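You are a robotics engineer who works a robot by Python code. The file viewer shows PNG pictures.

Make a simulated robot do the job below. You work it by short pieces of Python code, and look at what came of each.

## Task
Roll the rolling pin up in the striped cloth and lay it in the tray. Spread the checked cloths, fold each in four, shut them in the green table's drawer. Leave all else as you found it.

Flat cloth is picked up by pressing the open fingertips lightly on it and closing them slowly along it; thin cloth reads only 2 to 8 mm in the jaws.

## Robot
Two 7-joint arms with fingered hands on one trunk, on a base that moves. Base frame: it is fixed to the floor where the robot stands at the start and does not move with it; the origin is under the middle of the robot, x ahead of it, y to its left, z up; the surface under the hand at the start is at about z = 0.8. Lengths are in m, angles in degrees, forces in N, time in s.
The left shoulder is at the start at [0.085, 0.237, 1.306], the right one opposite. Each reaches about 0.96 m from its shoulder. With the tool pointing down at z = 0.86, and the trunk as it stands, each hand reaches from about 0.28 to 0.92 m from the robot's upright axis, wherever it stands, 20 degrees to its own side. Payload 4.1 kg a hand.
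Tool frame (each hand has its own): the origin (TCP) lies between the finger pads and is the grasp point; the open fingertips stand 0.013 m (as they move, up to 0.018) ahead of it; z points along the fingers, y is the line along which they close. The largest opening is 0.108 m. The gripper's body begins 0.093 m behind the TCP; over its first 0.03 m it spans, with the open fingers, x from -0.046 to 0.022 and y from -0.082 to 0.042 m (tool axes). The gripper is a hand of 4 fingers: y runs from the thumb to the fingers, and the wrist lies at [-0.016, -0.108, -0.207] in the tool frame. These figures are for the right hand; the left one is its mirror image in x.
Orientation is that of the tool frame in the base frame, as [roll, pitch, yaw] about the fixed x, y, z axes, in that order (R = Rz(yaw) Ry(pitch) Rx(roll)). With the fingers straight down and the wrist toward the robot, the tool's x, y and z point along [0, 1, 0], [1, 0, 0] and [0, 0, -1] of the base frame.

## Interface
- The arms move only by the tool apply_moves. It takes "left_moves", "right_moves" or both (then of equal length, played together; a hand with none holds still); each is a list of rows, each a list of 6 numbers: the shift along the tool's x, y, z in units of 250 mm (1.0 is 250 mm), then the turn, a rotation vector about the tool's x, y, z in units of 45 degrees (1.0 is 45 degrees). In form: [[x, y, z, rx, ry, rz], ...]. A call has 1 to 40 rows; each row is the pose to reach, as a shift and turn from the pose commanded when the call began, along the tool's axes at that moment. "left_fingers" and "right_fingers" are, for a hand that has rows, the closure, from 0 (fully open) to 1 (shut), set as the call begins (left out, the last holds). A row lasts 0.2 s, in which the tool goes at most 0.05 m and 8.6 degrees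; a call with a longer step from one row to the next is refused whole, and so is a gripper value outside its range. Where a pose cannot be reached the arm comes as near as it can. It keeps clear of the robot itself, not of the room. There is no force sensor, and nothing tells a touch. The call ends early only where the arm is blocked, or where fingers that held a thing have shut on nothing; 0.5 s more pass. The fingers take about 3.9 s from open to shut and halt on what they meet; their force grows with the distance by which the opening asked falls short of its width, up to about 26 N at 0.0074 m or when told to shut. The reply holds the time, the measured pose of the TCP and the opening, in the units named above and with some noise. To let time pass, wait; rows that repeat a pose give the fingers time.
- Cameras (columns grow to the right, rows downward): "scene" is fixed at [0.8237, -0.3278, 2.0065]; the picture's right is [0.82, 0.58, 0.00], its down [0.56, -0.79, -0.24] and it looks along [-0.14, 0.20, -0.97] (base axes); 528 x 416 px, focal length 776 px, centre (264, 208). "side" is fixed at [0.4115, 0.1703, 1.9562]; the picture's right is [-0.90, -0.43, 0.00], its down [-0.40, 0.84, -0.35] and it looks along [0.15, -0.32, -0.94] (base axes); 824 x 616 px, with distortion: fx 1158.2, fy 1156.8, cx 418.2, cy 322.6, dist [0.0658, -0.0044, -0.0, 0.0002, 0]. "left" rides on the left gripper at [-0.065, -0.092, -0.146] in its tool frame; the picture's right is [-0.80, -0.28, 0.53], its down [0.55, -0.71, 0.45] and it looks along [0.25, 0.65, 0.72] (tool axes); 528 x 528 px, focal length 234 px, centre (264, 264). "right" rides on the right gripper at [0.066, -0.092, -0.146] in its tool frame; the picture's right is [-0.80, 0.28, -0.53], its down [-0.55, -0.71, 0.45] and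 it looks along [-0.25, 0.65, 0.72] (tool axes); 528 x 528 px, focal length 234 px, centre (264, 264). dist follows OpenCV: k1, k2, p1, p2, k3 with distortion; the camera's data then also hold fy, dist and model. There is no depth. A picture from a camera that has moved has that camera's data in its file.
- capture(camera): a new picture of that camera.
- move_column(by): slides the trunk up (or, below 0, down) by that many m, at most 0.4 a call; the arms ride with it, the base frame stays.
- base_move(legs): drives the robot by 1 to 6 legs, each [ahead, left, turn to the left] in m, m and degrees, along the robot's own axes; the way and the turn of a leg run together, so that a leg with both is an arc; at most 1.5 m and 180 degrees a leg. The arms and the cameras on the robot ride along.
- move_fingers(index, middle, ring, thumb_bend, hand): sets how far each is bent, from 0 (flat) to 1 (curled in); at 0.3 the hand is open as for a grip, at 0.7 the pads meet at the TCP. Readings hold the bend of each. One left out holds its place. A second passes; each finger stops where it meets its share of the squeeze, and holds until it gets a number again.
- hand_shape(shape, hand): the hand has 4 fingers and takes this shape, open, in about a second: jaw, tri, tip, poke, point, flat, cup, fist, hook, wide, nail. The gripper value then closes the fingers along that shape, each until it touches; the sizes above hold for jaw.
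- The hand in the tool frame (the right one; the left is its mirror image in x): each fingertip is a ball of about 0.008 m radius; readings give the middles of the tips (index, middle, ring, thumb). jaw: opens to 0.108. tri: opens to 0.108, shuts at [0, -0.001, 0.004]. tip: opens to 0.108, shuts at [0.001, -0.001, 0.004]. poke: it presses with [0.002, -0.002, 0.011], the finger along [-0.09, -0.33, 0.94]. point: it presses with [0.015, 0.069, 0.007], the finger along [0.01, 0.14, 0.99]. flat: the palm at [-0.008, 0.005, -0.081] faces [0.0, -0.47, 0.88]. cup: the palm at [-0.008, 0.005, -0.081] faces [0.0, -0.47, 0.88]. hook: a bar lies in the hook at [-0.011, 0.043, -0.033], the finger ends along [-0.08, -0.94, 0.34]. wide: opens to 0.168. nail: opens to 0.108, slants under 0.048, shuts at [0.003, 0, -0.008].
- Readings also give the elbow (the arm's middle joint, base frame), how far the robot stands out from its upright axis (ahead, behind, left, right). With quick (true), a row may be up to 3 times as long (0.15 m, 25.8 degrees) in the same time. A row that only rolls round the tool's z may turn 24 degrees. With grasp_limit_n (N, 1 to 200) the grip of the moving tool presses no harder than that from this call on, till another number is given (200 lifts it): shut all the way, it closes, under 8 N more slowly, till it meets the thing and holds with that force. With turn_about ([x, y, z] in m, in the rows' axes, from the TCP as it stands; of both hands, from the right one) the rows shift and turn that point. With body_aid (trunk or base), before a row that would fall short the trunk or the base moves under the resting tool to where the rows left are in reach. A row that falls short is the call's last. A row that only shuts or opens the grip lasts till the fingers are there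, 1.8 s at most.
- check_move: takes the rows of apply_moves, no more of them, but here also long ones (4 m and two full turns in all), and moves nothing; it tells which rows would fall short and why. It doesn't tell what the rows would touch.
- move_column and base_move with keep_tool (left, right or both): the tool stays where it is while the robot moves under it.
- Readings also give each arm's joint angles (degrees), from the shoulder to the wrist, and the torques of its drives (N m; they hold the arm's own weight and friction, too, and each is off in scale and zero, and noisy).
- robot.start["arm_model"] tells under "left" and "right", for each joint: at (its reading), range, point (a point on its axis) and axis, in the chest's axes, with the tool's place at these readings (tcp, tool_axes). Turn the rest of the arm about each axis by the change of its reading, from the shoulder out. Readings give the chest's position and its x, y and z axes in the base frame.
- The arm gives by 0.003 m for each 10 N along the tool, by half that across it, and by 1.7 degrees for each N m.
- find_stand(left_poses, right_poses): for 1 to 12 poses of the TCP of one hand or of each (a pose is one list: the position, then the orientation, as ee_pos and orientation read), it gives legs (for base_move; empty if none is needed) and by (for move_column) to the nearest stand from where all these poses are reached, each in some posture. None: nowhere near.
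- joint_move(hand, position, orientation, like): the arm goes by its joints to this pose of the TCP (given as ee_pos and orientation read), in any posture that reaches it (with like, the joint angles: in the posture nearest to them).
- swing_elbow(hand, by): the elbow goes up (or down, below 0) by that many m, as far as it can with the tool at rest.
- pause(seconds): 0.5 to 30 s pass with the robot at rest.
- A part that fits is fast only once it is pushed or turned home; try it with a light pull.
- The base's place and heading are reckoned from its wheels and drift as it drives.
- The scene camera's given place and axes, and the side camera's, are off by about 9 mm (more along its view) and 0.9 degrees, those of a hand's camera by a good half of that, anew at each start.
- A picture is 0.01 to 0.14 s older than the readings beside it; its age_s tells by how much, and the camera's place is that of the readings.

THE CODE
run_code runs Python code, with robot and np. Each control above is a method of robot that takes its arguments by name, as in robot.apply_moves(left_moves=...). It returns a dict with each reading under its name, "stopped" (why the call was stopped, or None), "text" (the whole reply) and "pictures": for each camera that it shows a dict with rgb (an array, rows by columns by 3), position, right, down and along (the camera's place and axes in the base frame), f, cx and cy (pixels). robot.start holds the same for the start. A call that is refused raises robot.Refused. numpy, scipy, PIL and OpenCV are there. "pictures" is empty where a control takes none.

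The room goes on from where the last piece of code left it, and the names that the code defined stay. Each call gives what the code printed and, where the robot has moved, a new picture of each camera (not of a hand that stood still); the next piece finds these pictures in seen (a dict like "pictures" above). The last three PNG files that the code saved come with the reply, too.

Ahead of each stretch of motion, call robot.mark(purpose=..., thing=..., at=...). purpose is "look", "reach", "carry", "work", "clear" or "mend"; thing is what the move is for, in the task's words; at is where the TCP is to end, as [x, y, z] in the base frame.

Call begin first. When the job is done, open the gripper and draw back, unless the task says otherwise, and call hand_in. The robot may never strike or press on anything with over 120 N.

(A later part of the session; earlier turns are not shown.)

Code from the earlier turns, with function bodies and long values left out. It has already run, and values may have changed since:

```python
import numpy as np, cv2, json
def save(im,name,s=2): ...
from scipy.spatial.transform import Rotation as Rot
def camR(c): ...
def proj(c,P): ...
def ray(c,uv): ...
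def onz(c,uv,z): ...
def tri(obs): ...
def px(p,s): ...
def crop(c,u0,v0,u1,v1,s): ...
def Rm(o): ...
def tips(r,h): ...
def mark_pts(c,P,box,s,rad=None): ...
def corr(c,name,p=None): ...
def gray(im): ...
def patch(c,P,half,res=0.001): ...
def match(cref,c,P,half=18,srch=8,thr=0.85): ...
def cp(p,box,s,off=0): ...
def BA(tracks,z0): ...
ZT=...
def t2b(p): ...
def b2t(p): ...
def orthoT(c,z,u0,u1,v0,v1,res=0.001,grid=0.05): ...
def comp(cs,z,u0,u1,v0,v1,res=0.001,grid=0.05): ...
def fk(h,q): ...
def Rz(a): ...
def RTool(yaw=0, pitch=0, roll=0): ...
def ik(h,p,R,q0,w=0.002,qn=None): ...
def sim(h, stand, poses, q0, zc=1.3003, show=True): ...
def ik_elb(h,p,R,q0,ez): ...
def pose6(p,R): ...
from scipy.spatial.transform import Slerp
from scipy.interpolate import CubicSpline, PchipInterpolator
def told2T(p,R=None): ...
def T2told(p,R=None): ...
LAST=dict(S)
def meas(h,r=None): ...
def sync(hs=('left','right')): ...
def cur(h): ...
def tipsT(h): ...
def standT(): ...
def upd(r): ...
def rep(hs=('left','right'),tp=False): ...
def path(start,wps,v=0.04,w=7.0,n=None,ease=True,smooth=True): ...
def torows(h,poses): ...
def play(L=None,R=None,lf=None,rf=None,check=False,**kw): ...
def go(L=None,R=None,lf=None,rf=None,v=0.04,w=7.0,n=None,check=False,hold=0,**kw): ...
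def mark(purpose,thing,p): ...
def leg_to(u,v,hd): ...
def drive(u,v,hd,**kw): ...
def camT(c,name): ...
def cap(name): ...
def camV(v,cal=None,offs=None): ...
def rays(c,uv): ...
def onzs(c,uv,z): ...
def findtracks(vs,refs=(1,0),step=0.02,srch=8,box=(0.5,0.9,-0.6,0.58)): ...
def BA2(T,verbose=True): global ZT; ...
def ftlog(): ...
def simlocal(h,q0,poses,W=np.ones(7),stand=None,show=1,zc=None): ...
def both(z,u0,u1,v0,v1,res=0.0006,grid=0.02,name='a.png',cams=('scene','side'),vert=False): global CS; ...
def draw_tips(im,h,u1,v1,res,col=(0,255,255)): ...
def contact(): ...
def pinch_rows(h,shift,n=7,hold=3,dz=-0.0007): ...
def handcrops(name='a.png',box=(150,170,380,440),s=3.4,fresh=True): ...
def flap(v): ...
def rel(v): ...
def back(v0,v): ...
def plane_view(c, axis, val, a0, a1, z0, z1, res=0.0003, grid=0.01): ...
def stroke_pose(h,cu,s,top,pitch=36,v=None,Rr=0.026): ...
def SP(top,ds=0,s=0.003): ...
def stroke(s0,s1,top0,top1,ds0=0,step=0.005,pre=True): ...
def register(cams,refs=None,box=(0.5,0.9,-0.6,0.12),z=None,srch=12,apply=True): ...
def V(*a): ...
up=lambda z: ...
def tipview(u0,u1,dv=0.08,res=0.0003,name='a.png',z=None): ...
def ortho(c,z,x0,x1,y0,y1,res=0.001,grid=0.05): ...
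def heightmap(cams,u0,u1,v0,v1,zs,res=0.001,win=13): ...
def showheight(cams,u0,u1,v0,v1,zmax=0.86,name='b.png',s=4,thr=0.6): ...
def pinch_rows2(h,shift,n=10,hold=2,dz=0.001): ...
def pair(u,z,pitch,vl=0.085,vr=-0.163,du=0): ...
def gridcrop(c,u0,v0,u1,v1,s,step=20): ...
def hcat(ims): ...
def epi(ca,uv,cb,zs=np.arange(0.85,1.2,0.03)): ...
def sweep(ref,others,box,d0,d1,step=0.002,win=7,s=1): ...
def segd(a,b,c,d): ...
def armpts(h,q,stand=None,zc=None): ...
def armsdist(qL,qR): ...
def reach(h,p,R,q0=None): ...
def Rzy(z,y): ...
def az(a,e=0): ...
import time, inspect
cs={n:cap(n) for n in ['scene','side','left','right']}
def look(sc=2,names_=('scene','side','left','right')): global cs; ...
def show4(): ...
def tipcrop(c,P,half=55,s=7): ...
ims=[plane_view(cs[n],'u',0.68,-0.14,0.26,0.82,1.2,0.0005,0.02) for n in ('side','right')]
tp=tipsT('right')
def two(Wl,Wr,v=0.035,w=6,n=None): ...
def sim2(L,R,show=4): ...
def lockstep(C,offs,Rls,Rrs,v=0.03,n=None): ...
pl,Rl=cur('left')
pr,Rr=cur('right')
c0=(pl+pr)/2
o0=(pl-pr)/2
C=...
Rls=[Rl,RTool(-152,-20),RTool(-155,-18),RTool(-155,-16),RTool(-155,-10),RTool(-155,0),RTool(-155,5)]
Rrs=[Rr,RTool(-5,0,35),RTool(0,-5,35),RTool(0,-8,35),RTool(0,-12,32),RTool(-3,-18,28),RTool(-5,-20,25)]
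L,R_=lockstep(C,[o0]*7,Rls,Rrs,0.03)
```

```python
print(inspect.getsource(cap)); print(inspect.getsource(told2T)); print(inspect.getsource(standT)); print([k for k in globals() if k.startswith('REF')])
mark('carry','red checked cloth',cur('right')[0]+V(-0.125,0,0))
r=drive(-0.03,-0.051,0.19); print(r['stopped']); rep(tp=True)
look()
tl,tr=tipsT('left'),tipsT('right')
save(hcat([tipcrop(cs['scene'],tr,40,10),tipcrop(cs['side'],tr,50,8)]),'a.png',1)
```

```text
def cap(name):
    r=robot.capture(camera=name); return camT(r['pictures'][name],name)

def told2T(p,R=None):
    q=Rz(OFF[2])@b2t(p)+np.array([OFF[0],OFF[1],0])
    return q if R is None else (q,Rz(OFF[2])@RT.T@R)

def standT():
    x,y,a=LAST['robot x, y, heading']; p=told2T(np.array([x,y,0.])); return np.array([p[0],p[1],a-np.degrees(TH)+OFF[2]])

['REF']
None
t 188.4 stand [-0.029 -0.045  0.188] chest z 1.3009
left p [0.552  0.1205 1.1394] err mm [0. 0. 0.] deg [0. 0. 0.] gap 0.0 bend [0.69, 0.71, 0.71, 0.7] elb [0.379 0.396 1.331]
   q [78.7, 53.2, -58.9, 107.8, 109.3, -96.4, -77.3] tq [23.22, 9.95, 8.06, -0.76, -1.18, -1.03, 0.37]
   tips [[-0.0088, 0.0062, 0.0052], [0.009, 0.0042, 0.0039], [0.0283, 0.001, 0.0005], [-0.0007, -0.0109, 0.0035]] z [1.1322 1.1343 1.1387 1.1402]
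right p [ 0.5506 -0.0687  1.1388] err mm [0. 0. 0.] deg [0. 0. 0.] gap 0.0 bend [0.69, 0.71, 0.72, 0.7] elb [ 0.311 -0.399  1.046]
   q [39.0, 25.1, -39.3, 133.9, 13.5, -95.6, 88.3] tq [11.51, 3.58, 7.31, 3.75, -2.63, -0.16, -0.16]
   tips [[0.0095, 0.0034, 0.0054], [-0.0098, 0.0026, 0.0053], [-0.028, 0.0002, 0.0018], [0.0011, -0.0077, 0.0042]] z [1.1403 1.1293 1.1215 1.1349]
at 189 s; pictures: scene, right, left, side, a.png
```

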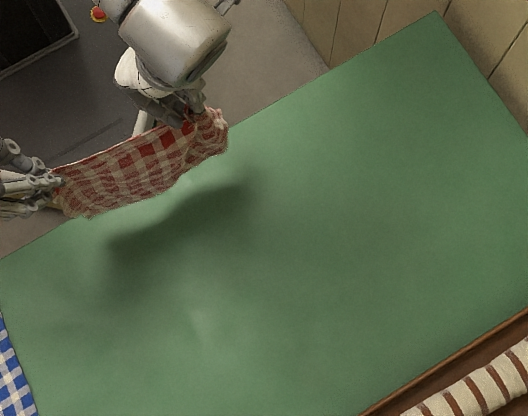

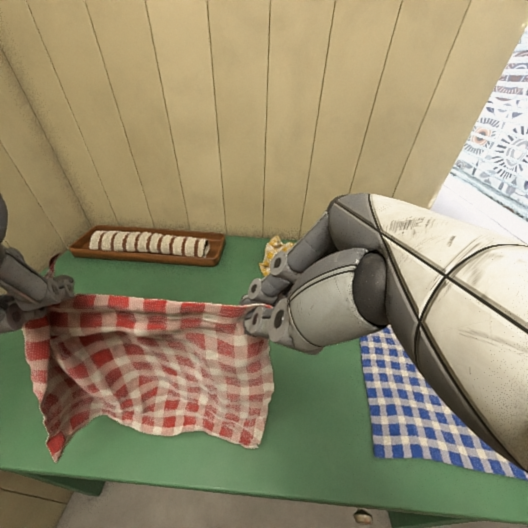

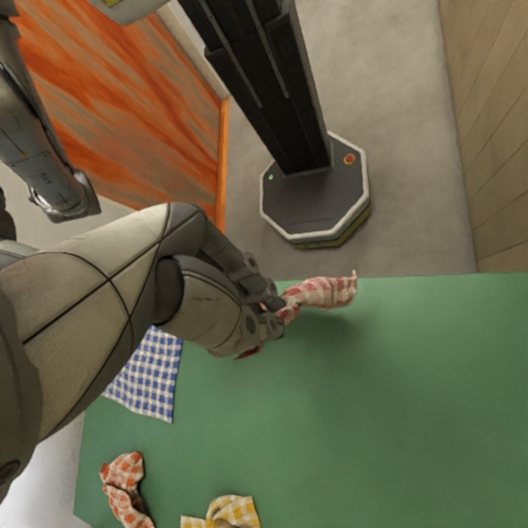

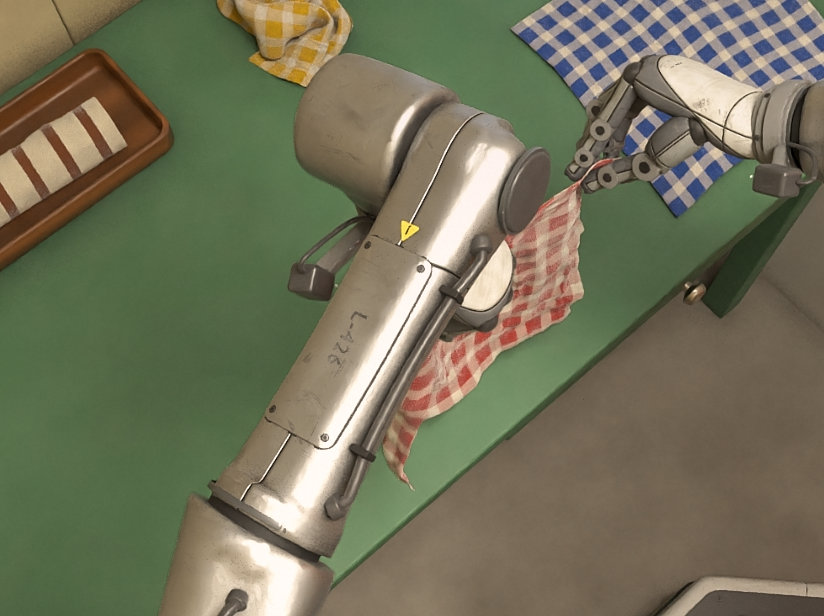

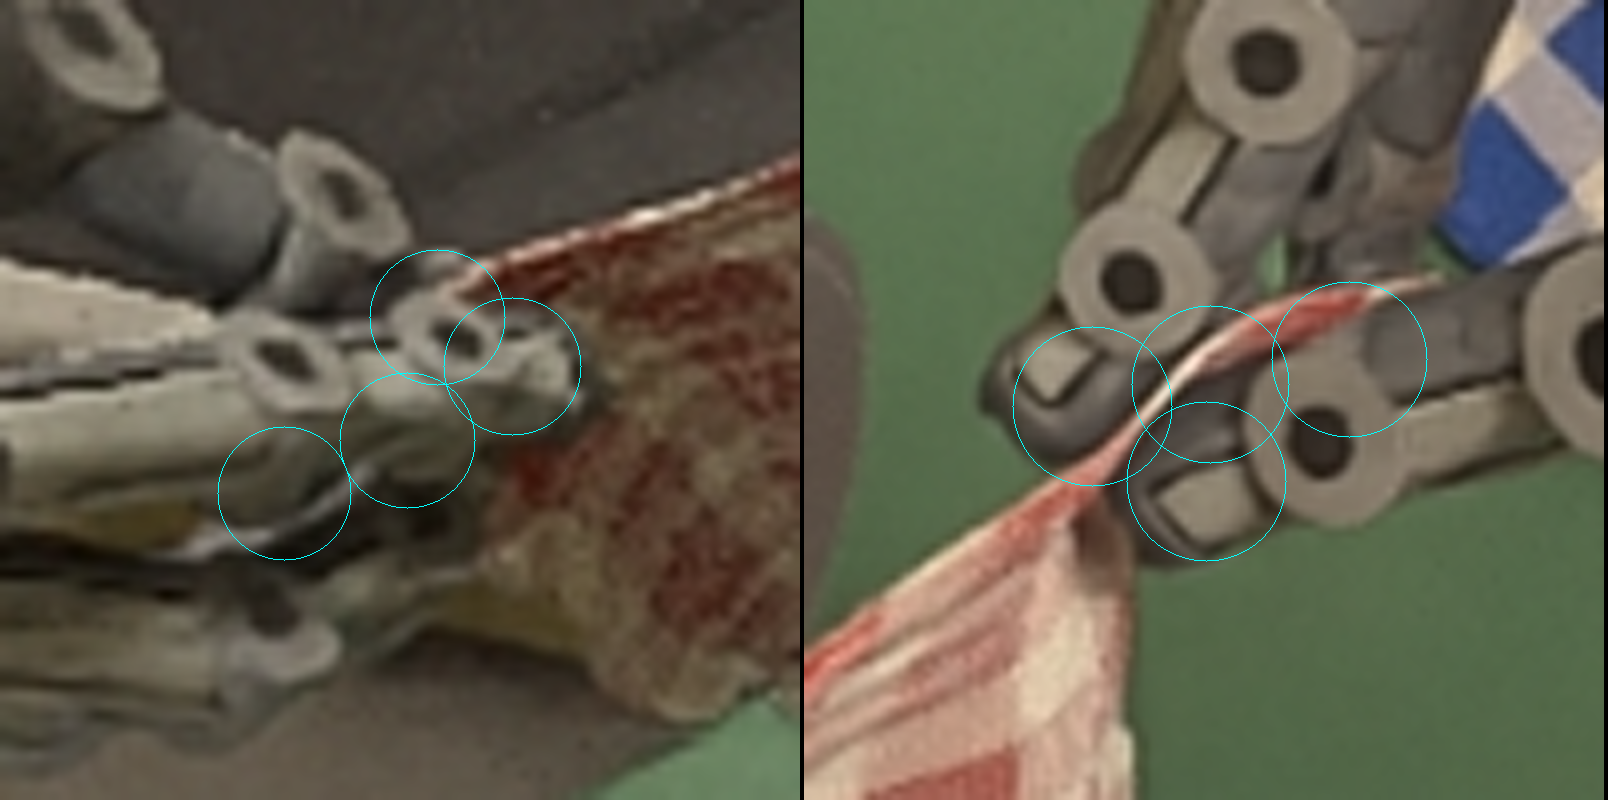

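```python
look()
save(hcat([crop(cs['right'],0,250,300,500,3),crop(cs['side'],350,200,620,500,3)]),'a.png',1)
pl,Rl=cur('left'); pr,Rr=cur('right'); c0=(pl+pr)/2; o0=(pl-pr)/2
C=[c0,V(0.495,0.025,1.08),V(0.48,0.025,1.02),V(0.52,0.025,0.96),V(0.62,0.025,0.88),V(0.70,0.025,0.84)]
Rls=[Rl,RTool(-152,-20),RTool(-155,-16),RTool(-155,-12),RTool(-155,-5),RTool(-150,-3)]
Rrs=[Rr,RTool(-5,3,35),RTool(0,-3,35),RTool(0,-8,32),RTool(-3,-15,28),RTool(-5,-18,25)]
L,R_=lockstep(C,[o0]*6,Rls,Rrs,0.028); print(len(L)); sim2(L,R_,3)
r=play(L=L,R=R_,check=True)
```

```text
17
0 [0.538 0.12  1.13 ] err 0.000 [ 77  54 -59 110 109 -95 -76] elb [0.378 0.403 1.326]
3 [0.49  0.12  1.065] err 0.000 [ 70  55 -61 119 106 -90 -75] elb [0.363 0.422 1.29 ]
6 [0.496 0.12  0.988] err 0.000 [ 64  51 -65 112 102 -88 -84] elb [0.363 0.413 1.243]
9 [0.555 0.12  0.927] err 0.000 [ 63  43 -67  91 102 -89 -98] elb [0.382 0.369 1.211]
12 [0.623 0.12  0.879] err 0.000 [  66   29  -67   58  103  -94 -116] elb [0.411 0.28  1.19 ]
15 [0.692 0.12  0.844] err 0.059 [  61   21  -52   45   86 -102 -120] elb [0.403 0.24  1.152]
16 [0.701 0.12  0.84 ] err 0.571 [  13   51  -51  133   98 -115  -71] elb [0.137 0.474 1.055]
0 [ 0.537 -0.069  1.129] err 0.000 [ 37  26 -39 136  14 -95  88] elb [ 0.303 -0.403  1.039]
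3 [ 0.489 -0.07   1.065] err 0.000 [ 28  28 -41 139  18 -88  84] elb [ 0.249 -0.43   1.009]
6 [ 0.494 -0.07   0.987] err 0.000 [ 24  29 -42 130  24 -80  79] elb [ 0.226 -0.44   0.999]
9 [ 0.553 -0.07   0.927] err 0.000 [ 28  27 -43 114  29 -75  75] elb [ 0.253 -0.422  1.007]
12 [ 0.621 -0.07   0.878] err 0.000 [ 35  23 -44  94  34 -69  70] elb [ 0.294 -0.389  1.025]
15 [ 0.69  -0.07   0.843] err 0.000 [ 44  18 -45  72  40 -63  63] elb [ 0.339 -0.342  1.055]
16 [ 0.699 -0.07   0.84 ] err 0.000 [ 46  17 -45  68  41 -62  61] elb [ 0.345 -0.334  1.06 ]
min arm dist 0.134
left hand would fall short: row 15, 16, 17 (row 15: the arm is stretched; short by 0.019 m and 1.0 degrees; no clear posture reaches the last pose from here; it does with the base 0.1 m ahead and 0.0 to the left and the trunk moved by -0.15; it does with the tool turned by [-18.0, -24.0, -1.0] degrees about the base axes; with body_aid the robot looks for a place from which the rows are in reach)
left fingertips at the last pose, as now bent (base frame): [[0.686, -0.16, 0.835], [0.69, -0.178, 0.837], [0.695, -0.197, 0.84], [0.703, -0.166, 0.837]]
right fingertips at the last pose, as now bent (base frame): [[0.625, -0.334, 0.84], [0.614, -0.349, 0.832], [0.602, -0.362, 0.829], [0.611, -0.336, 0.84]]
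at 192 s; pictures: scene, side, a.png
```

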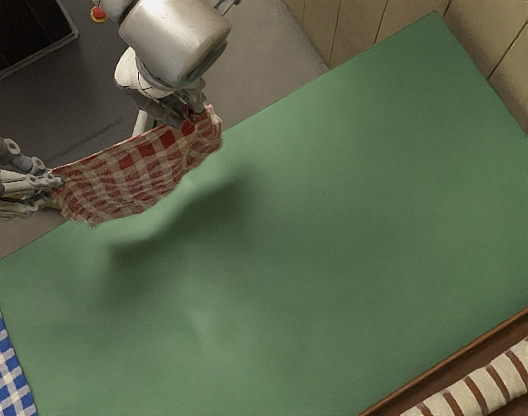

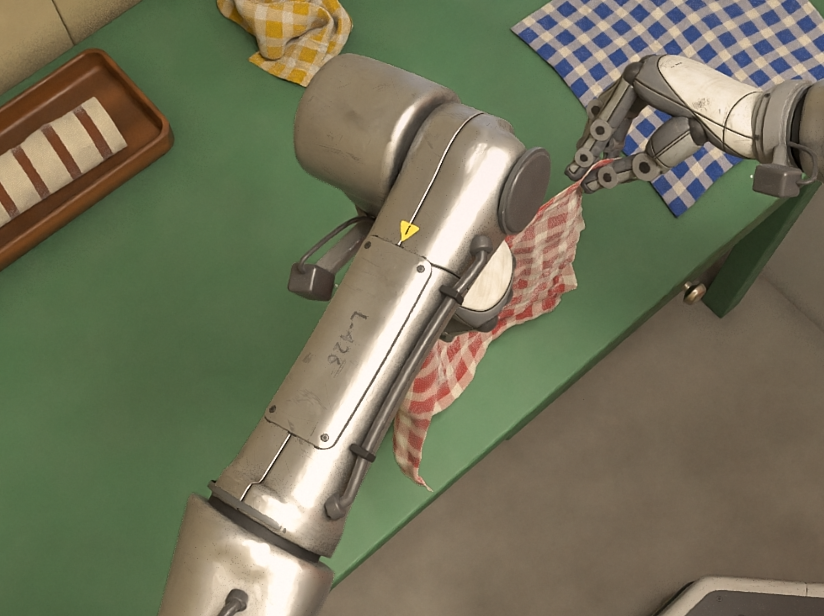

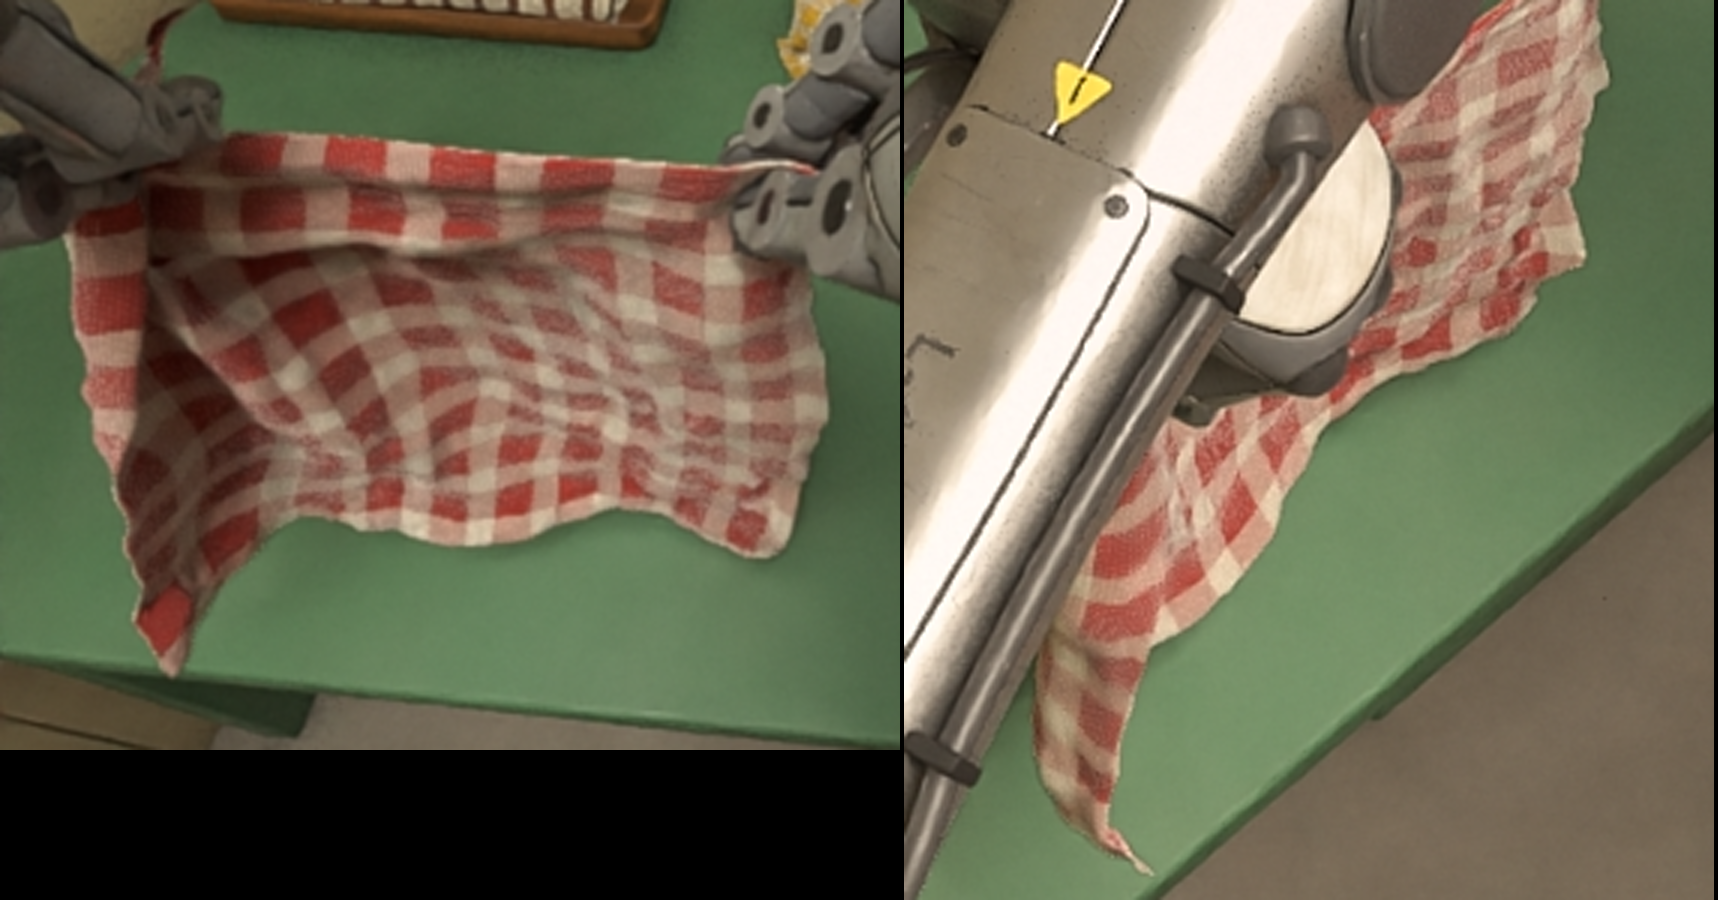

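```python
C=[c0,V(0.495,0.025,1.09),V(0.475,0.025,1.02),V(0.515,0.025,0.96),V(0.61,0.025,0.885),V(0.68,0.025,0.845)]
Rls=[Rl,RTool(-170,-22),RTool(-184,-22),RTool(-184,-22),RTool(-180,-24),RTool(-175,-26)]
Rrs=[Rr,RTool(-5,3,35),RTool(0,-3,35),RTool(0,-8,32),RTool(-3,-13,28),RTool(-5,-15,25)]
L,R_=lockstep(C,[o0]*6,Rls,Rrs,0.028); print(len(L)); sim2(L,R_,3)
r=play(L=L,R=R_,check=True)
if 'every row is in reach' in r['text']:
    mark('work','red checked cloth',R_[-1][0])
    r=play(L=L,R=R_); print(r['stopped']); rep(tp=True)
    time.sleep(1); look(); both(ZT,0.40,0.85,-0.2,0.3,0.0007,0.05,'a.png')
```

```text
17
0 [0.539 0.12  1.132] err 0.000 [ 78  54 -59 111 109 -96 -79] elb [0.379 0.402 1.327]
3 [0.489 0.12  1.076] err 0.000 [ 72  55 -61 122 105 -96 -91] elb [0.368 0.417 1.295]
6 [0.483 0.12  0.998] err 0.000 [  65   52  -67  122   94  -94 -102] elb [0.363 0.415 1.249]
9 [0.54  0.12  0.937] err 0.000 [  63   46  -70  108   88  -91 -110] elb [0.373 0.387 1.216]
12 [0.607 0.12  0.888] err 0.000 [  63   39  -72   90   84  -88 -119] elb [0.388 0.345 1.193]
15 [0.672 0.12  0.85 ] err 0.000 [  64   29  -73   67   83  -84 -127] elb [0.404 0.285 1.177]
16 [0.681 0.12  0.845] err 0.000 [  65   28  -73   64   83  -83 -129] elb [0.406 0.275 1.175]
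0 [ 0.537 -0.069  1.132] err 0.000 [ 37  26 -39 136  15 -96  88] elb [ 0.304 -0.402  1.04 ]
3 [ 0.488 -0.07   1.075] err 0.000 [ 29  28 -41 139  19 -90  85] elb [ 0.255 -0.427  1.012]
6 [ 0.482 -0.07   0.997] err 0.000 [ 23  29 -42 133  23 -82  80] elb [ 0.221 -0.44   0.997]
9 [ 0.539 -0.07   0.936] err 0.000 [ 27  28 -43 117  27 -76  76] elb [ 0.243 -0.426  1.003]
12 [ 0.605 -0.07   0.887] err 0.000 [ 33  24 -44 100  31 -70  71] elb [ 0.28  -0.397  1.016]
15 [ 0.671 -0.07   0.849] err 0.000 [ 40  19 -45  80  35 -64  66] elb [ 0.32  -0.357  1.039]
16 [ 0.679 -0.07   0.845] err 0.000 [ 42  19 -45  77  36 -63  65] elb [ 0.326 -0.351  1.043]
min arm dist 0.208
every row is in reach
left fingertips at the last pose, as now bent (base frame): [[0.674, -0.151, 0.839], [0.67, -0.169, 0.841], [0.665, -0.187, 0.845], [0.685, -0.163, 0.847]]
right fingertips at the last pose, as now bent (base frame): [[0.606, -0.326, 0.845], [0.596, -0.341, 0.837], [0.584, -0.355, 0.833], [0.592, -0.328, 0.845]]
None
t 195.9 stand [-0.029 -0.045  0.188] chest z 1.3016
left p [0.6799 0.119  0.8453] err mm [-0.8 -0.6  0. ] deg [-0.1  0.1  0.1] gap 0.0 bend [0.69, 0.71, 0.72, 0.7] elb [0.402 0.276 1.173]
   q [63.9, 27.7, -71.5, 64.1, 81.5, -83.7, -128.6] tq [26.83, 9.08, 6.43, 0.89, -1.31, -0.39, 0.17]
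   tips [[-0.0088, 0.0062, 0.0052], [0.0087, 0.0035, 0.0051], [0.0278, -0.0004, -0.0001], [-0.0014, -0.0114, 0.0035]] z [0.8379 0.8392 0.8456 0.8471]
right p [ 0.679  -0.0689  0.8464] err mm [-0.3  0.6  1.7] deg [-0.2 -0.2  0.4] gap 0.0 bend [0.69, 0.71, 0.72, 0.7] elb [ 0.323 -0.35   1.042]
   q [41.6, 18.3, -44.4, 77.1, 34.9, -63.4, 64.7] tq [14.85, 3.44, 6.71, 4.83, -2.05, 0.5, -0.13]
   tips [[0.0095, 0.0034, 0.0054], [-0.0098, 0.0026, 0.0053], [-0.028, 0.0002, 0.0018], [0.0004, -0.0069, 0.0039]] z [0.8446 0.8371 0.8334 0.8449]
at 196 s; pictures: scene, right, left, side, a.png
```

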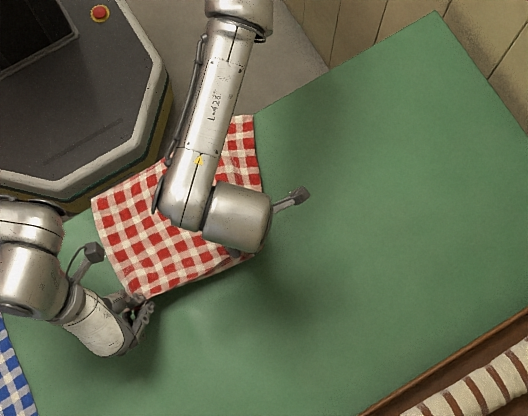

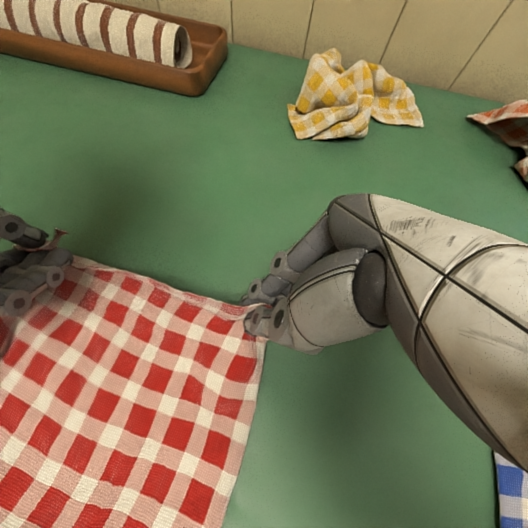

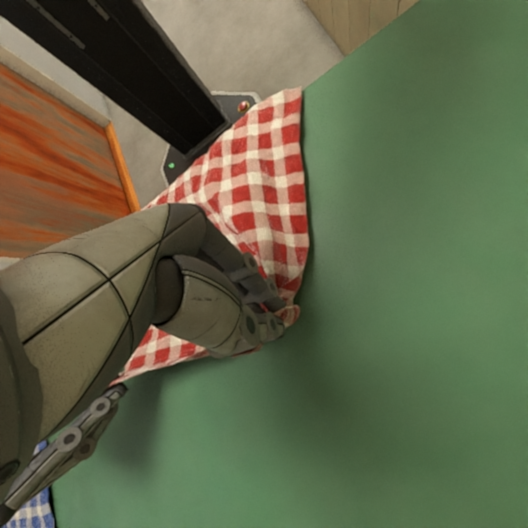

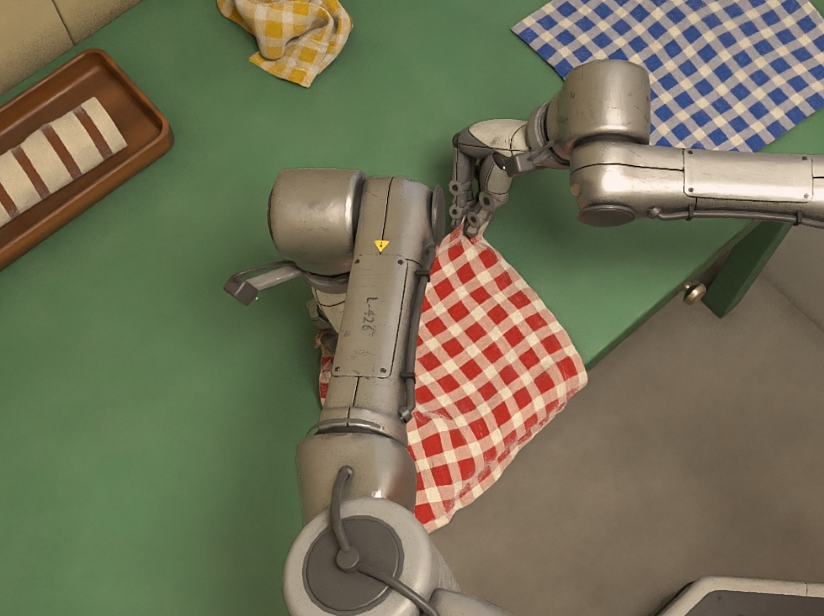

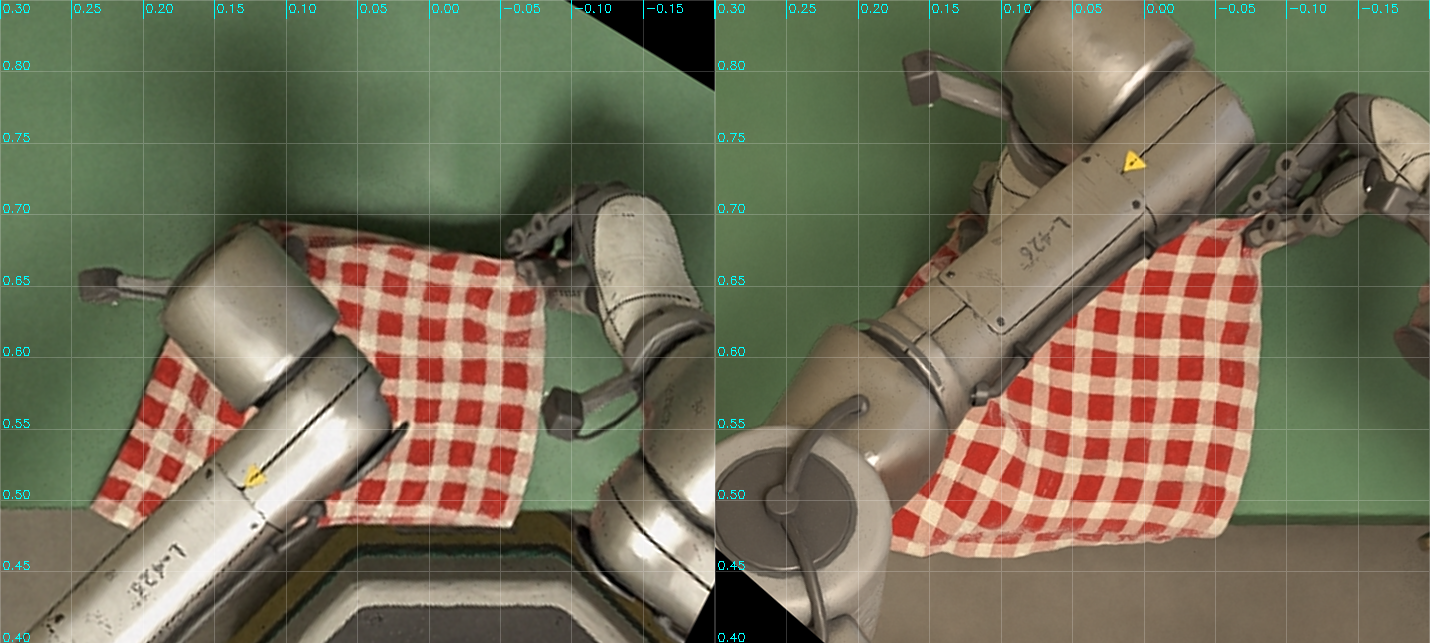

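```python
pl,Rl=cur('left'); pr,Rr=cur('right')
L,R_=two([(V(0.675,0.118,0.832),Rl)],[(V(0.735,-0.06,0.83),RTool(10,-15,22))],0.02,5)
print(np.linalg.norm(L[-1][0]-R_[-1][0]),len(L)); sim2(L,R_,10)
mark('work','red checked cloth',R_[-1][0])
r=play(L=L,R=R_); print(r['stopped']); rep(tp=True)
look(); both(ZT,0.40,0.85,-0.2,0.3,0.0007,0.05,'a.png',cams=('side','left'))
```

```text
0.1878510047883694 5
0 [0.68  0.119 0.843] err 0.000 [  64   27  -72   63   81  -84 -129] elb [0.405 0.274 1.171]
4 [0.675 0.118 0.832] err 0.000 [  63   27  -72   64   81  -83 -129] elb [0.402 0.274 1.165]
0 [ 0.688 -0.068  0.843] err 0.000 [ 43  18 -45  73  38 -62  61] elb [ 0.333 -0.344  1.05 ]
4 [ 0.735 -0.06   0.83 ] err 0.000 [ 56  12 -48  47  56 -54  34] elb [ 0.383 -0.284  1.106]
min arm dist 0.21
None
t 197.9 stand [-0.029 -0.045  0.188] chest z 1.3002
left p [0.6752 0.1182 0.8325] err mm [0.2 0.2 0.5] deg [ 0.1 -0.1  0.1] gap 0.0 bend [0.69, 0.71, 0.72, 0.7] elb [0.402 0.276 1.17 ]
   q [63.8, 27.8, -73.5, 64.4, 82.1, -81.8, -127.9] tq [27.88, 7.56, 6.04, 0.85, -0.76, -0.23, -0.01]
   tips [[-0.0086, 0.005, 0.0044], [0.0087, 0.0035, 0.0051], [0.0274, 0.0005, 0.0007], [-0.0014, -0.0114, 0.0035]] z [0.8264 0.8264 0.8316 0.8344]
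right p [ 0.735  -0.0601  0.8313] err mm [-0.  -0.1  1.3] deg [ 0.1 -0.3  0. ] gap 0.0 bend [0.69, 0.71, 0.72, 0.7] elb [ 0.379 -0.288  1.103]
   q [55.3, 12.3, -46.9, 48.7, 54.5, -54.6, 34.7] tq [17.38, 3.57, 4.93, 4.51, -1.37, 0.81, -0.09]
   tips [[0.0095, 0.0034, 0.0054], [-0.0098, 0.0026, 0.0053], [-0.028, 0.0002, 0.0018], [0.0004, -0.0069, 0.0039]] z [0.829  0.8223 0.8195 0.8297]
at 198 s; pictures: scene, right, left, side, a.png
```

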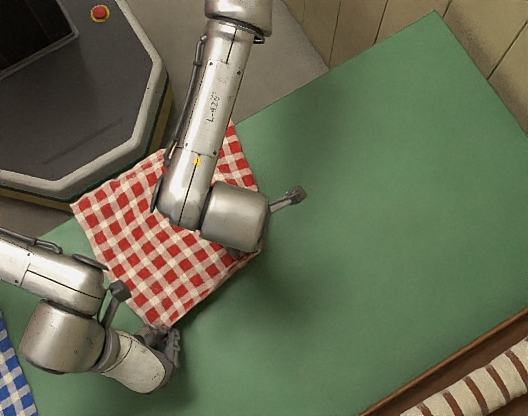

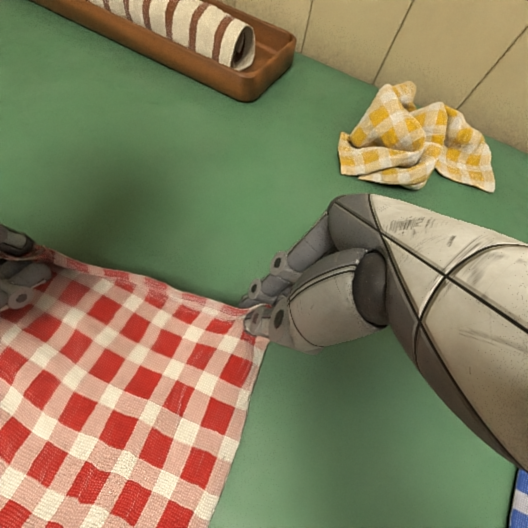

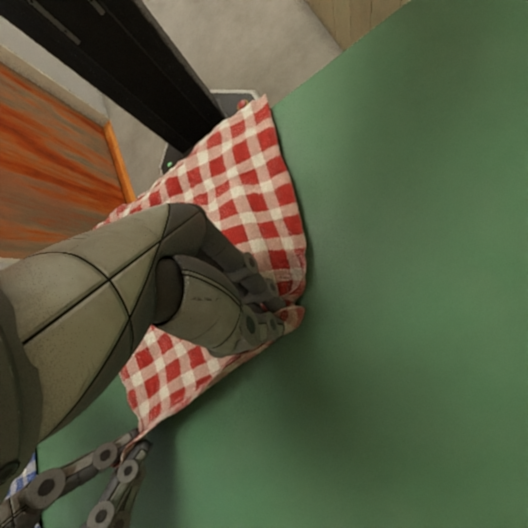

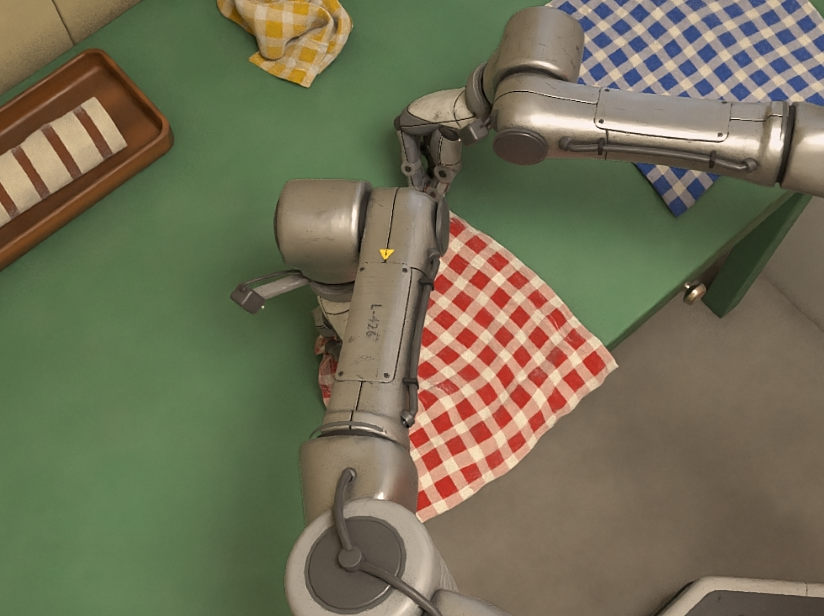

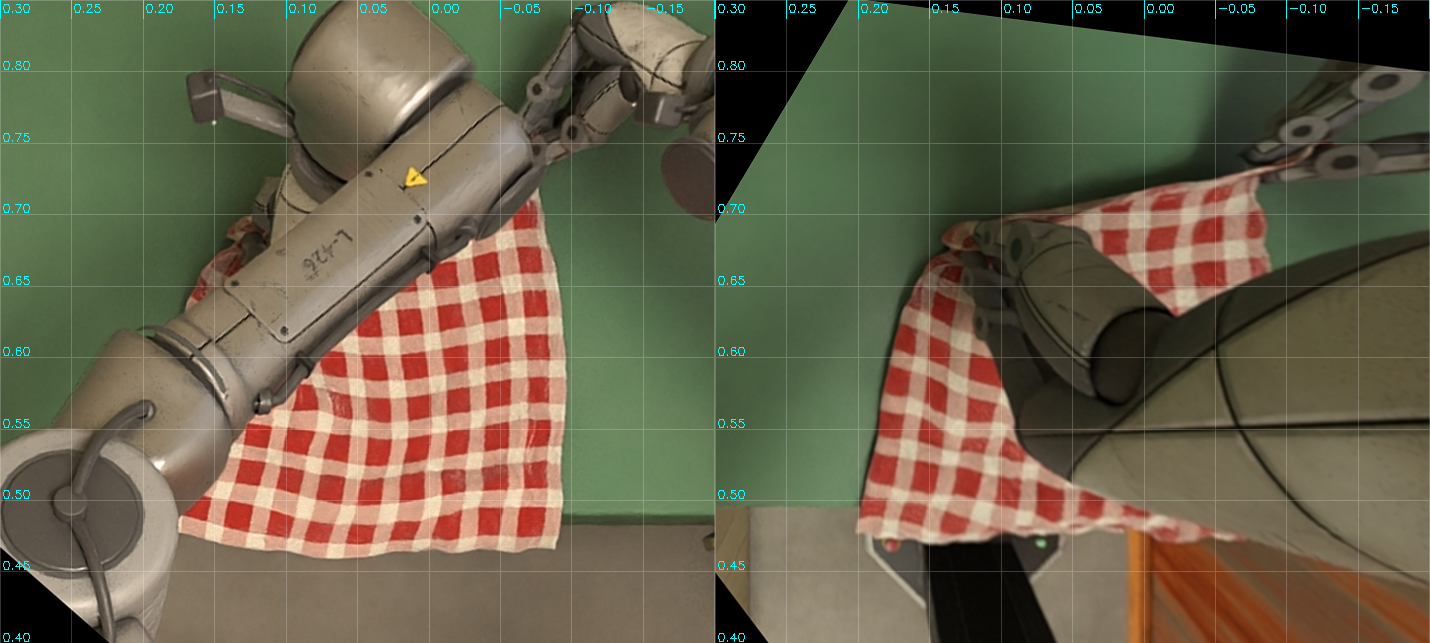

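```python
rep()
pl,Rl=cur('left'); pr,Rr=cur('right')
GL=RTool(0,65,-15); GR=RTool(0,65,15)
Wl=[(pl+V(0,0.01,0.07),RTool(-165,-22)),(V(0.60,0.17,0.97),RTool(-100,-8)),(V(0.50,0.19,0.95),RTool(-35,20)),(V(0.43,0.19,0.86),RTool(-5,52,-10)),(V(0.425,0.185,0.805),GL)]
Wr=[(pr+V(0.0,-0.025,0.06),RTool(8,-8,22)),(V(0.62,-0.12,0.94),RTool(5,15,20)),(V(0.48,-0.11,0.91),RTool(0,40,18)),(V(0.43,-0.09,0.85),RTool(0,57,15)),(V(0.425,-0.08,0.805),GR)]
L,R_=two(Wl,Wr,0.045,7.6); print(len(L)); sim2(L,R_,4)
r=play(L=L,R=R_,check=True)
```

```text
t 197.9 stand [-0.029 -0.045  0.188] chest z 1.3002
left p [0.6752 0.1182 0.8325] err mm [0.2 0.2 0.5] deg [ 0.1 -0.1  0.1] gap 0.0 bend [0.69, 0.71, 0.72, 0.7] elb [0.402 0.276 1.17 ]
   q [63.8, 27.8, -73.5, 64.4, 82.1, -81.8, -127.9] tq [27.88, 7.56, 6.04, 0.85, -0.76, -0.23, -0.01]
right p [ 0.735  -0.0601  0.8313] err mm [-0.  -0.1  1.3] deg [ 0.1 -0.3  0. ] gap 0.0 bend [0.69, 0.71, 0.72, 0.7] elb [ 0.379 -0.288  1.103]
   q [55.3, 12.3, -46.9, 48.7, 54.5, -54.6, 34.7] tq [17.38, 3.57, 4.93, 4.51, -1.37, 0.81, -0.09]
29
0 [0.675 0.121 0.856] err 0.000 [  65   29  -72   65   84  -84 -125] elb [0.407 0.282 1.181]
4 [0.663 0.143 0.938] err 0.000 [  67   36  -64   71   95  -89 -101] elb [0.404 0.325 1.216]
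8 [0.623 0.162 0.966] err 0.000 [ 62  47 -58  85  99 -81 -71] elb [0.369 0.395 1.217]
12 [0.583 0.175 0.969] err 0.000 [ 51  58 -53 102  96 -63 -44] elb [0.305 0.466 1.209]
16 [0.543 0.186 0.962] err 0.000 [ 34  68 -49 121  71 -39  -9] elb [0.212 0.523 1.191]
20 [0.498 0.19  0.949] err 0.000 [  5  57 -33 130  25 -38  28] elb [0.091 0.507 1.082]
24 [0.441 0.19  0.89 ] err 0.000 [-24  24 -20 121  -6  -9  24] elb [-0.097  0.334  0.967]
28 [0.425 0.185 0.805] err 0.000 [-24   8 -15  92  -3  36  12] elb [-0.099  0.232  0.941]
0 [ 0.735 -0.064  0.84 ] err 0.000 [ 54  14 -47  52  53 -55  36] elb [ 0.38  -0.296  1.1  ]
4 [ 0.731 -0.092  0.901] err 0.000 [ 48  23 -45  74  42 -57  47] elb [ 0.355 -0.366  1.081]
8 [ 0.671 -0.113  0.932] err 0.000 [ 35  29 -43  98  24 -58  57] elb [ 0.291 -0.424  1.038]
12 [ 0.6   -0.12   0.939] err 0.000 [ 22  29 -43 113   2 -56  62] elb [ 0.209 -0.44   0.99 ]
16 [ 0.527 -0.115  0.926] err 0.000 [  5  24 -44 117 -25 -48  66] elb [ 0.1   -0.419  0.945]
20 [ 0.469 -0.108  0.904] err 0.000 [-13  13 -38 111 -59 -25  76] elb [-0.026 -0.352  0.927]
24 [ 0.432 -0.092  0.858] err 0.000 [ -14   18  -39   98 -117  -30  134] elb [-0.033 -0.383  0.935]
28 [ 0.425 -0.08   0.805] err 0.000 [  -7   19  -46   81 -131  -49  150] elb [ 0.012 -0.385  0.93 ]
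min arm dist 0.221
every row is in reach
left fingertips at the last pose, as now bent (base frame): [[0.465, -0.011, 0.809], [0.475, 0.003, 0.806], [0.482, 0.021, 0.802], [0.463, -0.002, 0.794]]
right fingertips at the last pose, as now bent (base frame): [[0.368, -0.235, 0.807], [0.365, -0.255, 0.805], [0.357, -0.271, 0.802], [0.362, -0.242, 0.798]]
at 198 s; pictures: scene, side
```

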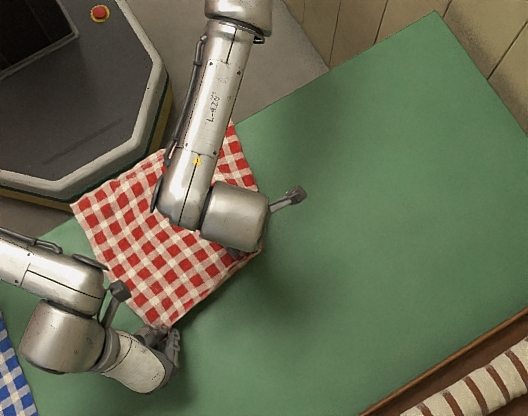

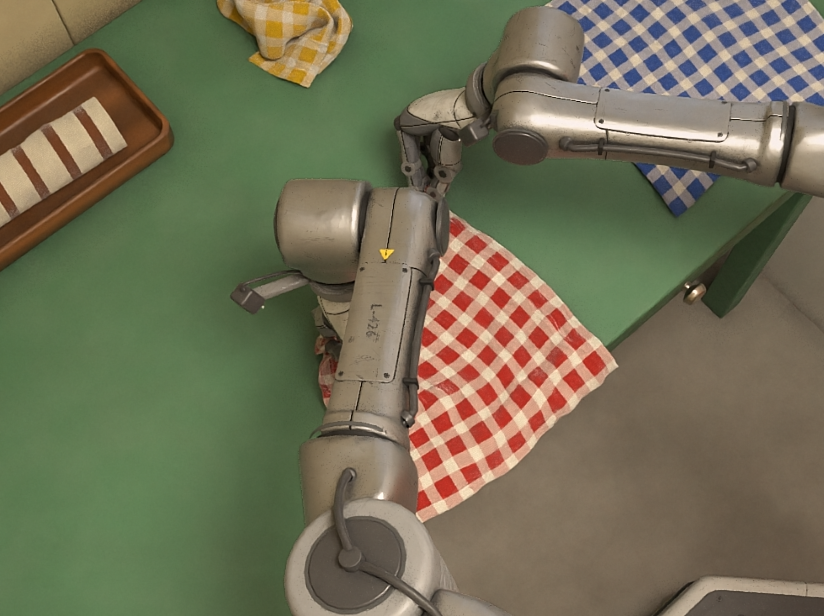

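```python
GL=RTool(-12,60,-5); GR=RTool(22,60,3)
Wl=[(pl+V(0,0.005,0.07),RTool(-165,-22)),(V(0.675,0.125,0.96),RTool(-100,-8)),(V(0.62,0.13,0.95),RTool(-40,20)),(V(0.48,0.17,0.895),RTool(-15,46,-5)),(V(0.43,0.18,0.85),RTool(-12,56,-5)),(V(0.425,0.185,0.805),GL)]
Wr=[(pr+V(0.0,-0.025,0.06),RTool(8,-8,22)),(V(0.64,-0.14,0.94),RTool(12,12,16)),(V(0.50,-0.14,0.91),RTool(22,36,8)),(V(0.435,-0.11,0.85),RTool(24,52,5)),(V(0.425,-0.095,0.805),GR)]
L,R_=two(Wl,Wr,0.045,7.6); print(len(L)); sim2(L,R_,3)
r=play(L=L,R=R_,check=True)
```

```text
28
0 [0.675 0.12  0.856] err 0.000 [  65   29  -72   65   84  -84 -125] elb [0.407 0.281 1.181]
3 [0.675 0.124 0.924] err 0.000 [  68   32  -66   66   93  -89 -108] elb [0.413 0.295 1.211]
6 [0.675 0.124 0.948] err 0.000 [ 68  34 -61  66  97 -86 -89] elb [0.41  0.312 1.217]
9 [0.675 0.125 0.959] err 0.000 [ 66  38 -58  69  99 -80 -70] elb [0.4   0.335 1.214]
12 [0.672 0.126 0.96 ] err 0.000 [ 59  44 -54  80  96 -66 -50] elb [0.369 0.384 1.197]
15 [0.656 0.127 0.957] err 0.000 [ 49  51 -53  96  83 -47 -25] elb [0.318 0.437 1.173]
18 [0.63  0.129 0.952] err 0.000 [ 34  53 -48 109  50 -37  11] elb [0.251 0.463 1.118]
21 [0.569 0.144 0.934] err 0.000 [  8  41 -33 118  13 -32  27] elb [0.115 0.431 1.007]
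24 [0.463 0.173 0.884] err 0.000 [-21  19 -20 116  -8  -3  22] elb [-0.082  0.306  0.951]
27 [0.425 0.185 0.805] err 0.000 [-25  12 -16  96  -6  28  14] elb [-0.104  0.255  0.946]
0 [ 0.735 -0.063  0.84 ] err 0.000 [ 54  14 -47  52  53 -55  36] elb [ 0.38  -0.296  1.1  ]
3 [ 0.735 -0.086  0.891] err 0.000 [ 50  21 -45  69  46 -58  45] elb [ 0.365 -0.351  1.089]
6 [ 0.706 -0.115  0.921] err 0.000 [ 43  28 -44  87  37 -58  49] elb [ 0.329 -0.407  1.068]
9 [ 0.657 -0.138  0.938] err 0.000 [ 34  33 -43 103  26 -57  52] elb [ 0.28  -0.451  1.044]
12 [ 0.607 -0.14   0.938] err 0.000 [ 24  34 -43 112  13 -53  53] elb [ 0.222 -0.47   1.014]
15 [ 0.552 -0.14   0.927] err 0.000 [ 13  34 -43 118  -2 -44  51] elb [ 0.149 -0.475  0.983]
18 [ 0.502 -0.14   0.911] err 0.000 [  0  31 -41 119 -17 -31  49] elb [ 0.066 -0.464  0.961]
21 [ 0.458 -0.127  0.882] err 0.000 [-14  20 -35 113 -32 -11  45] elb [-0.03  -0.395  0.938]
24 [ 0.432 -0.106  0.841] err 0.000 [-23   3 -26 101 -37  14  34] elb [-0.089 -0.288  0.936]
27 [ 0.425 -0.095  0.805] err 0.000 [-25  -6 -20  89 -34  30  22] elb [-0.089 -0.226  0.941]
min arm dist 0.219
every row is in reach
left fingertips at the last pose, as now bent (base frame): [[0.465, -0.011, 0.807], [0.476, 0.003, 0.806], [0.483, 0.021, 0.804], [0.463, 0.0, 0.794]]
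right fingertips at the last pose, as now bent (base frame): [[0.361, -0.248, 0.806], [0.361, -0.268, 0.805], [0.356, -0.286, 0.804], [0.355, -0.257, 0.797]]
at 198 s; pictures: scene, side
```

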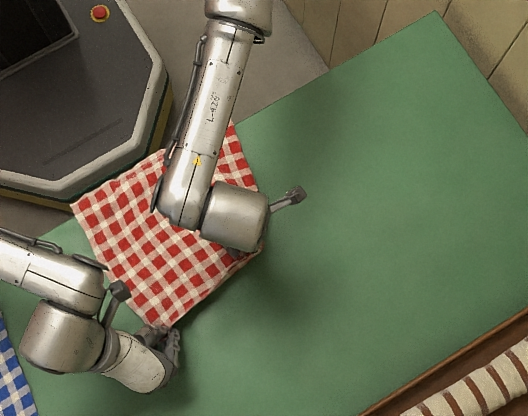

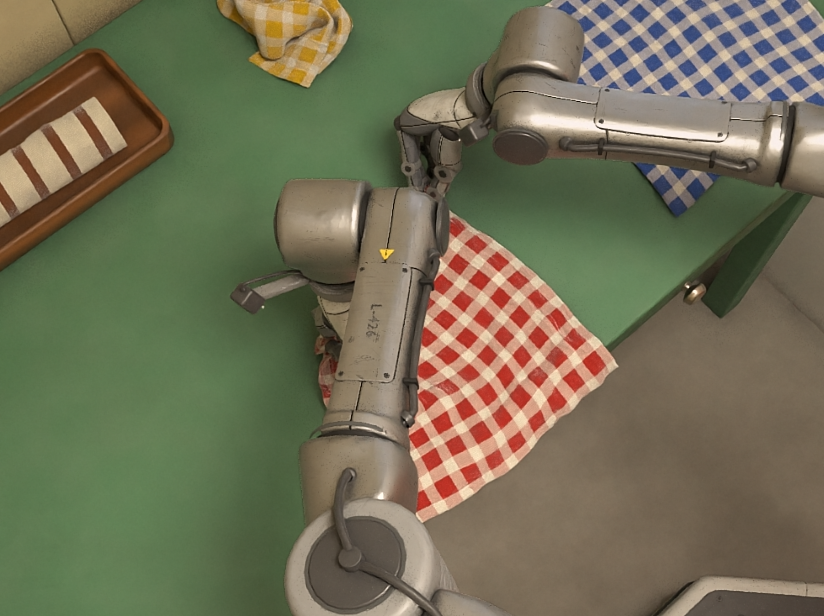

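```python
mark('clear','red checked cloth',cur('right')[0])
r=play(L=[cur('left')],R=[cur('right')],lf=0.6,rf=0.6,grasp_limit_n=12); print(r['stopped'],r['t'],r['left_finger_gap'],r['right_finger_gap'])
mark('reach','red checked cloth',R_[-1][0])
r=play(L=L,R=R_,lf=0.54,rf=0.54); print(r['stopped']); rep(tp=True)
look(); both(ZT,0.40,0.85,-0.2,0.3,0.0006,0.05,'a.png')
```

```text
None 199.1 0.0432 0.0421
None
t 205.9 stand [-0.029 -0.045  0.188] chest z 1.3012
left p [0.4241 0.1847 0.8049] err mm [-0.9 -0.3 -0.1] deg [ 0.1 -0.1 -0.1] gap 0.0485 bend [0.51, 0.51, 0.52, 0.52] elb [-0.105  0.267  0.949]
   q [-24.5, 13.9, -18.4, 96.8, -0.1, 27.6, 8.7] tq [0.62, 3.18, 1.98, 8.78, -0.95, 1.31, 0.04]
   tips [[-0.0091, 0.0324, 0.0046], [0.0093, 0.0327, 0.0042], [0.0279, 0.0327, -0.0002], [0.0031, -0.0334, 0.003]] z [0.8311 0.8308 0.8322 0.7743]
right p [ 0.425  -0.0957  0.806 ] err mm [-0.  -0.7  1. ] deg [-0.1 -0.1 -0.1] gap 0.0483 bend [0.52, 0.51, 0.52, 0.52] elb [-0.09  -0.243  0.939]
   q [-24.2, -3.8, -22.8, 90.3, -27.3, 28.1, 16.5] tq [0.95, -3.31, -1.21, 6.67, -1.0, 1.32, -0.07]
   tips [[0.0096, 0.0325, 0.0037], [-0.0095, 0.0336, 0.0048], [-0.0275, 0.0324, 0.0008], [-0.0025, -0.0333, 0.003]] z [0.8326 0.8325 0.833  0.7756]
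at 206 s; pictures: scene, right, left, side, a.png
```

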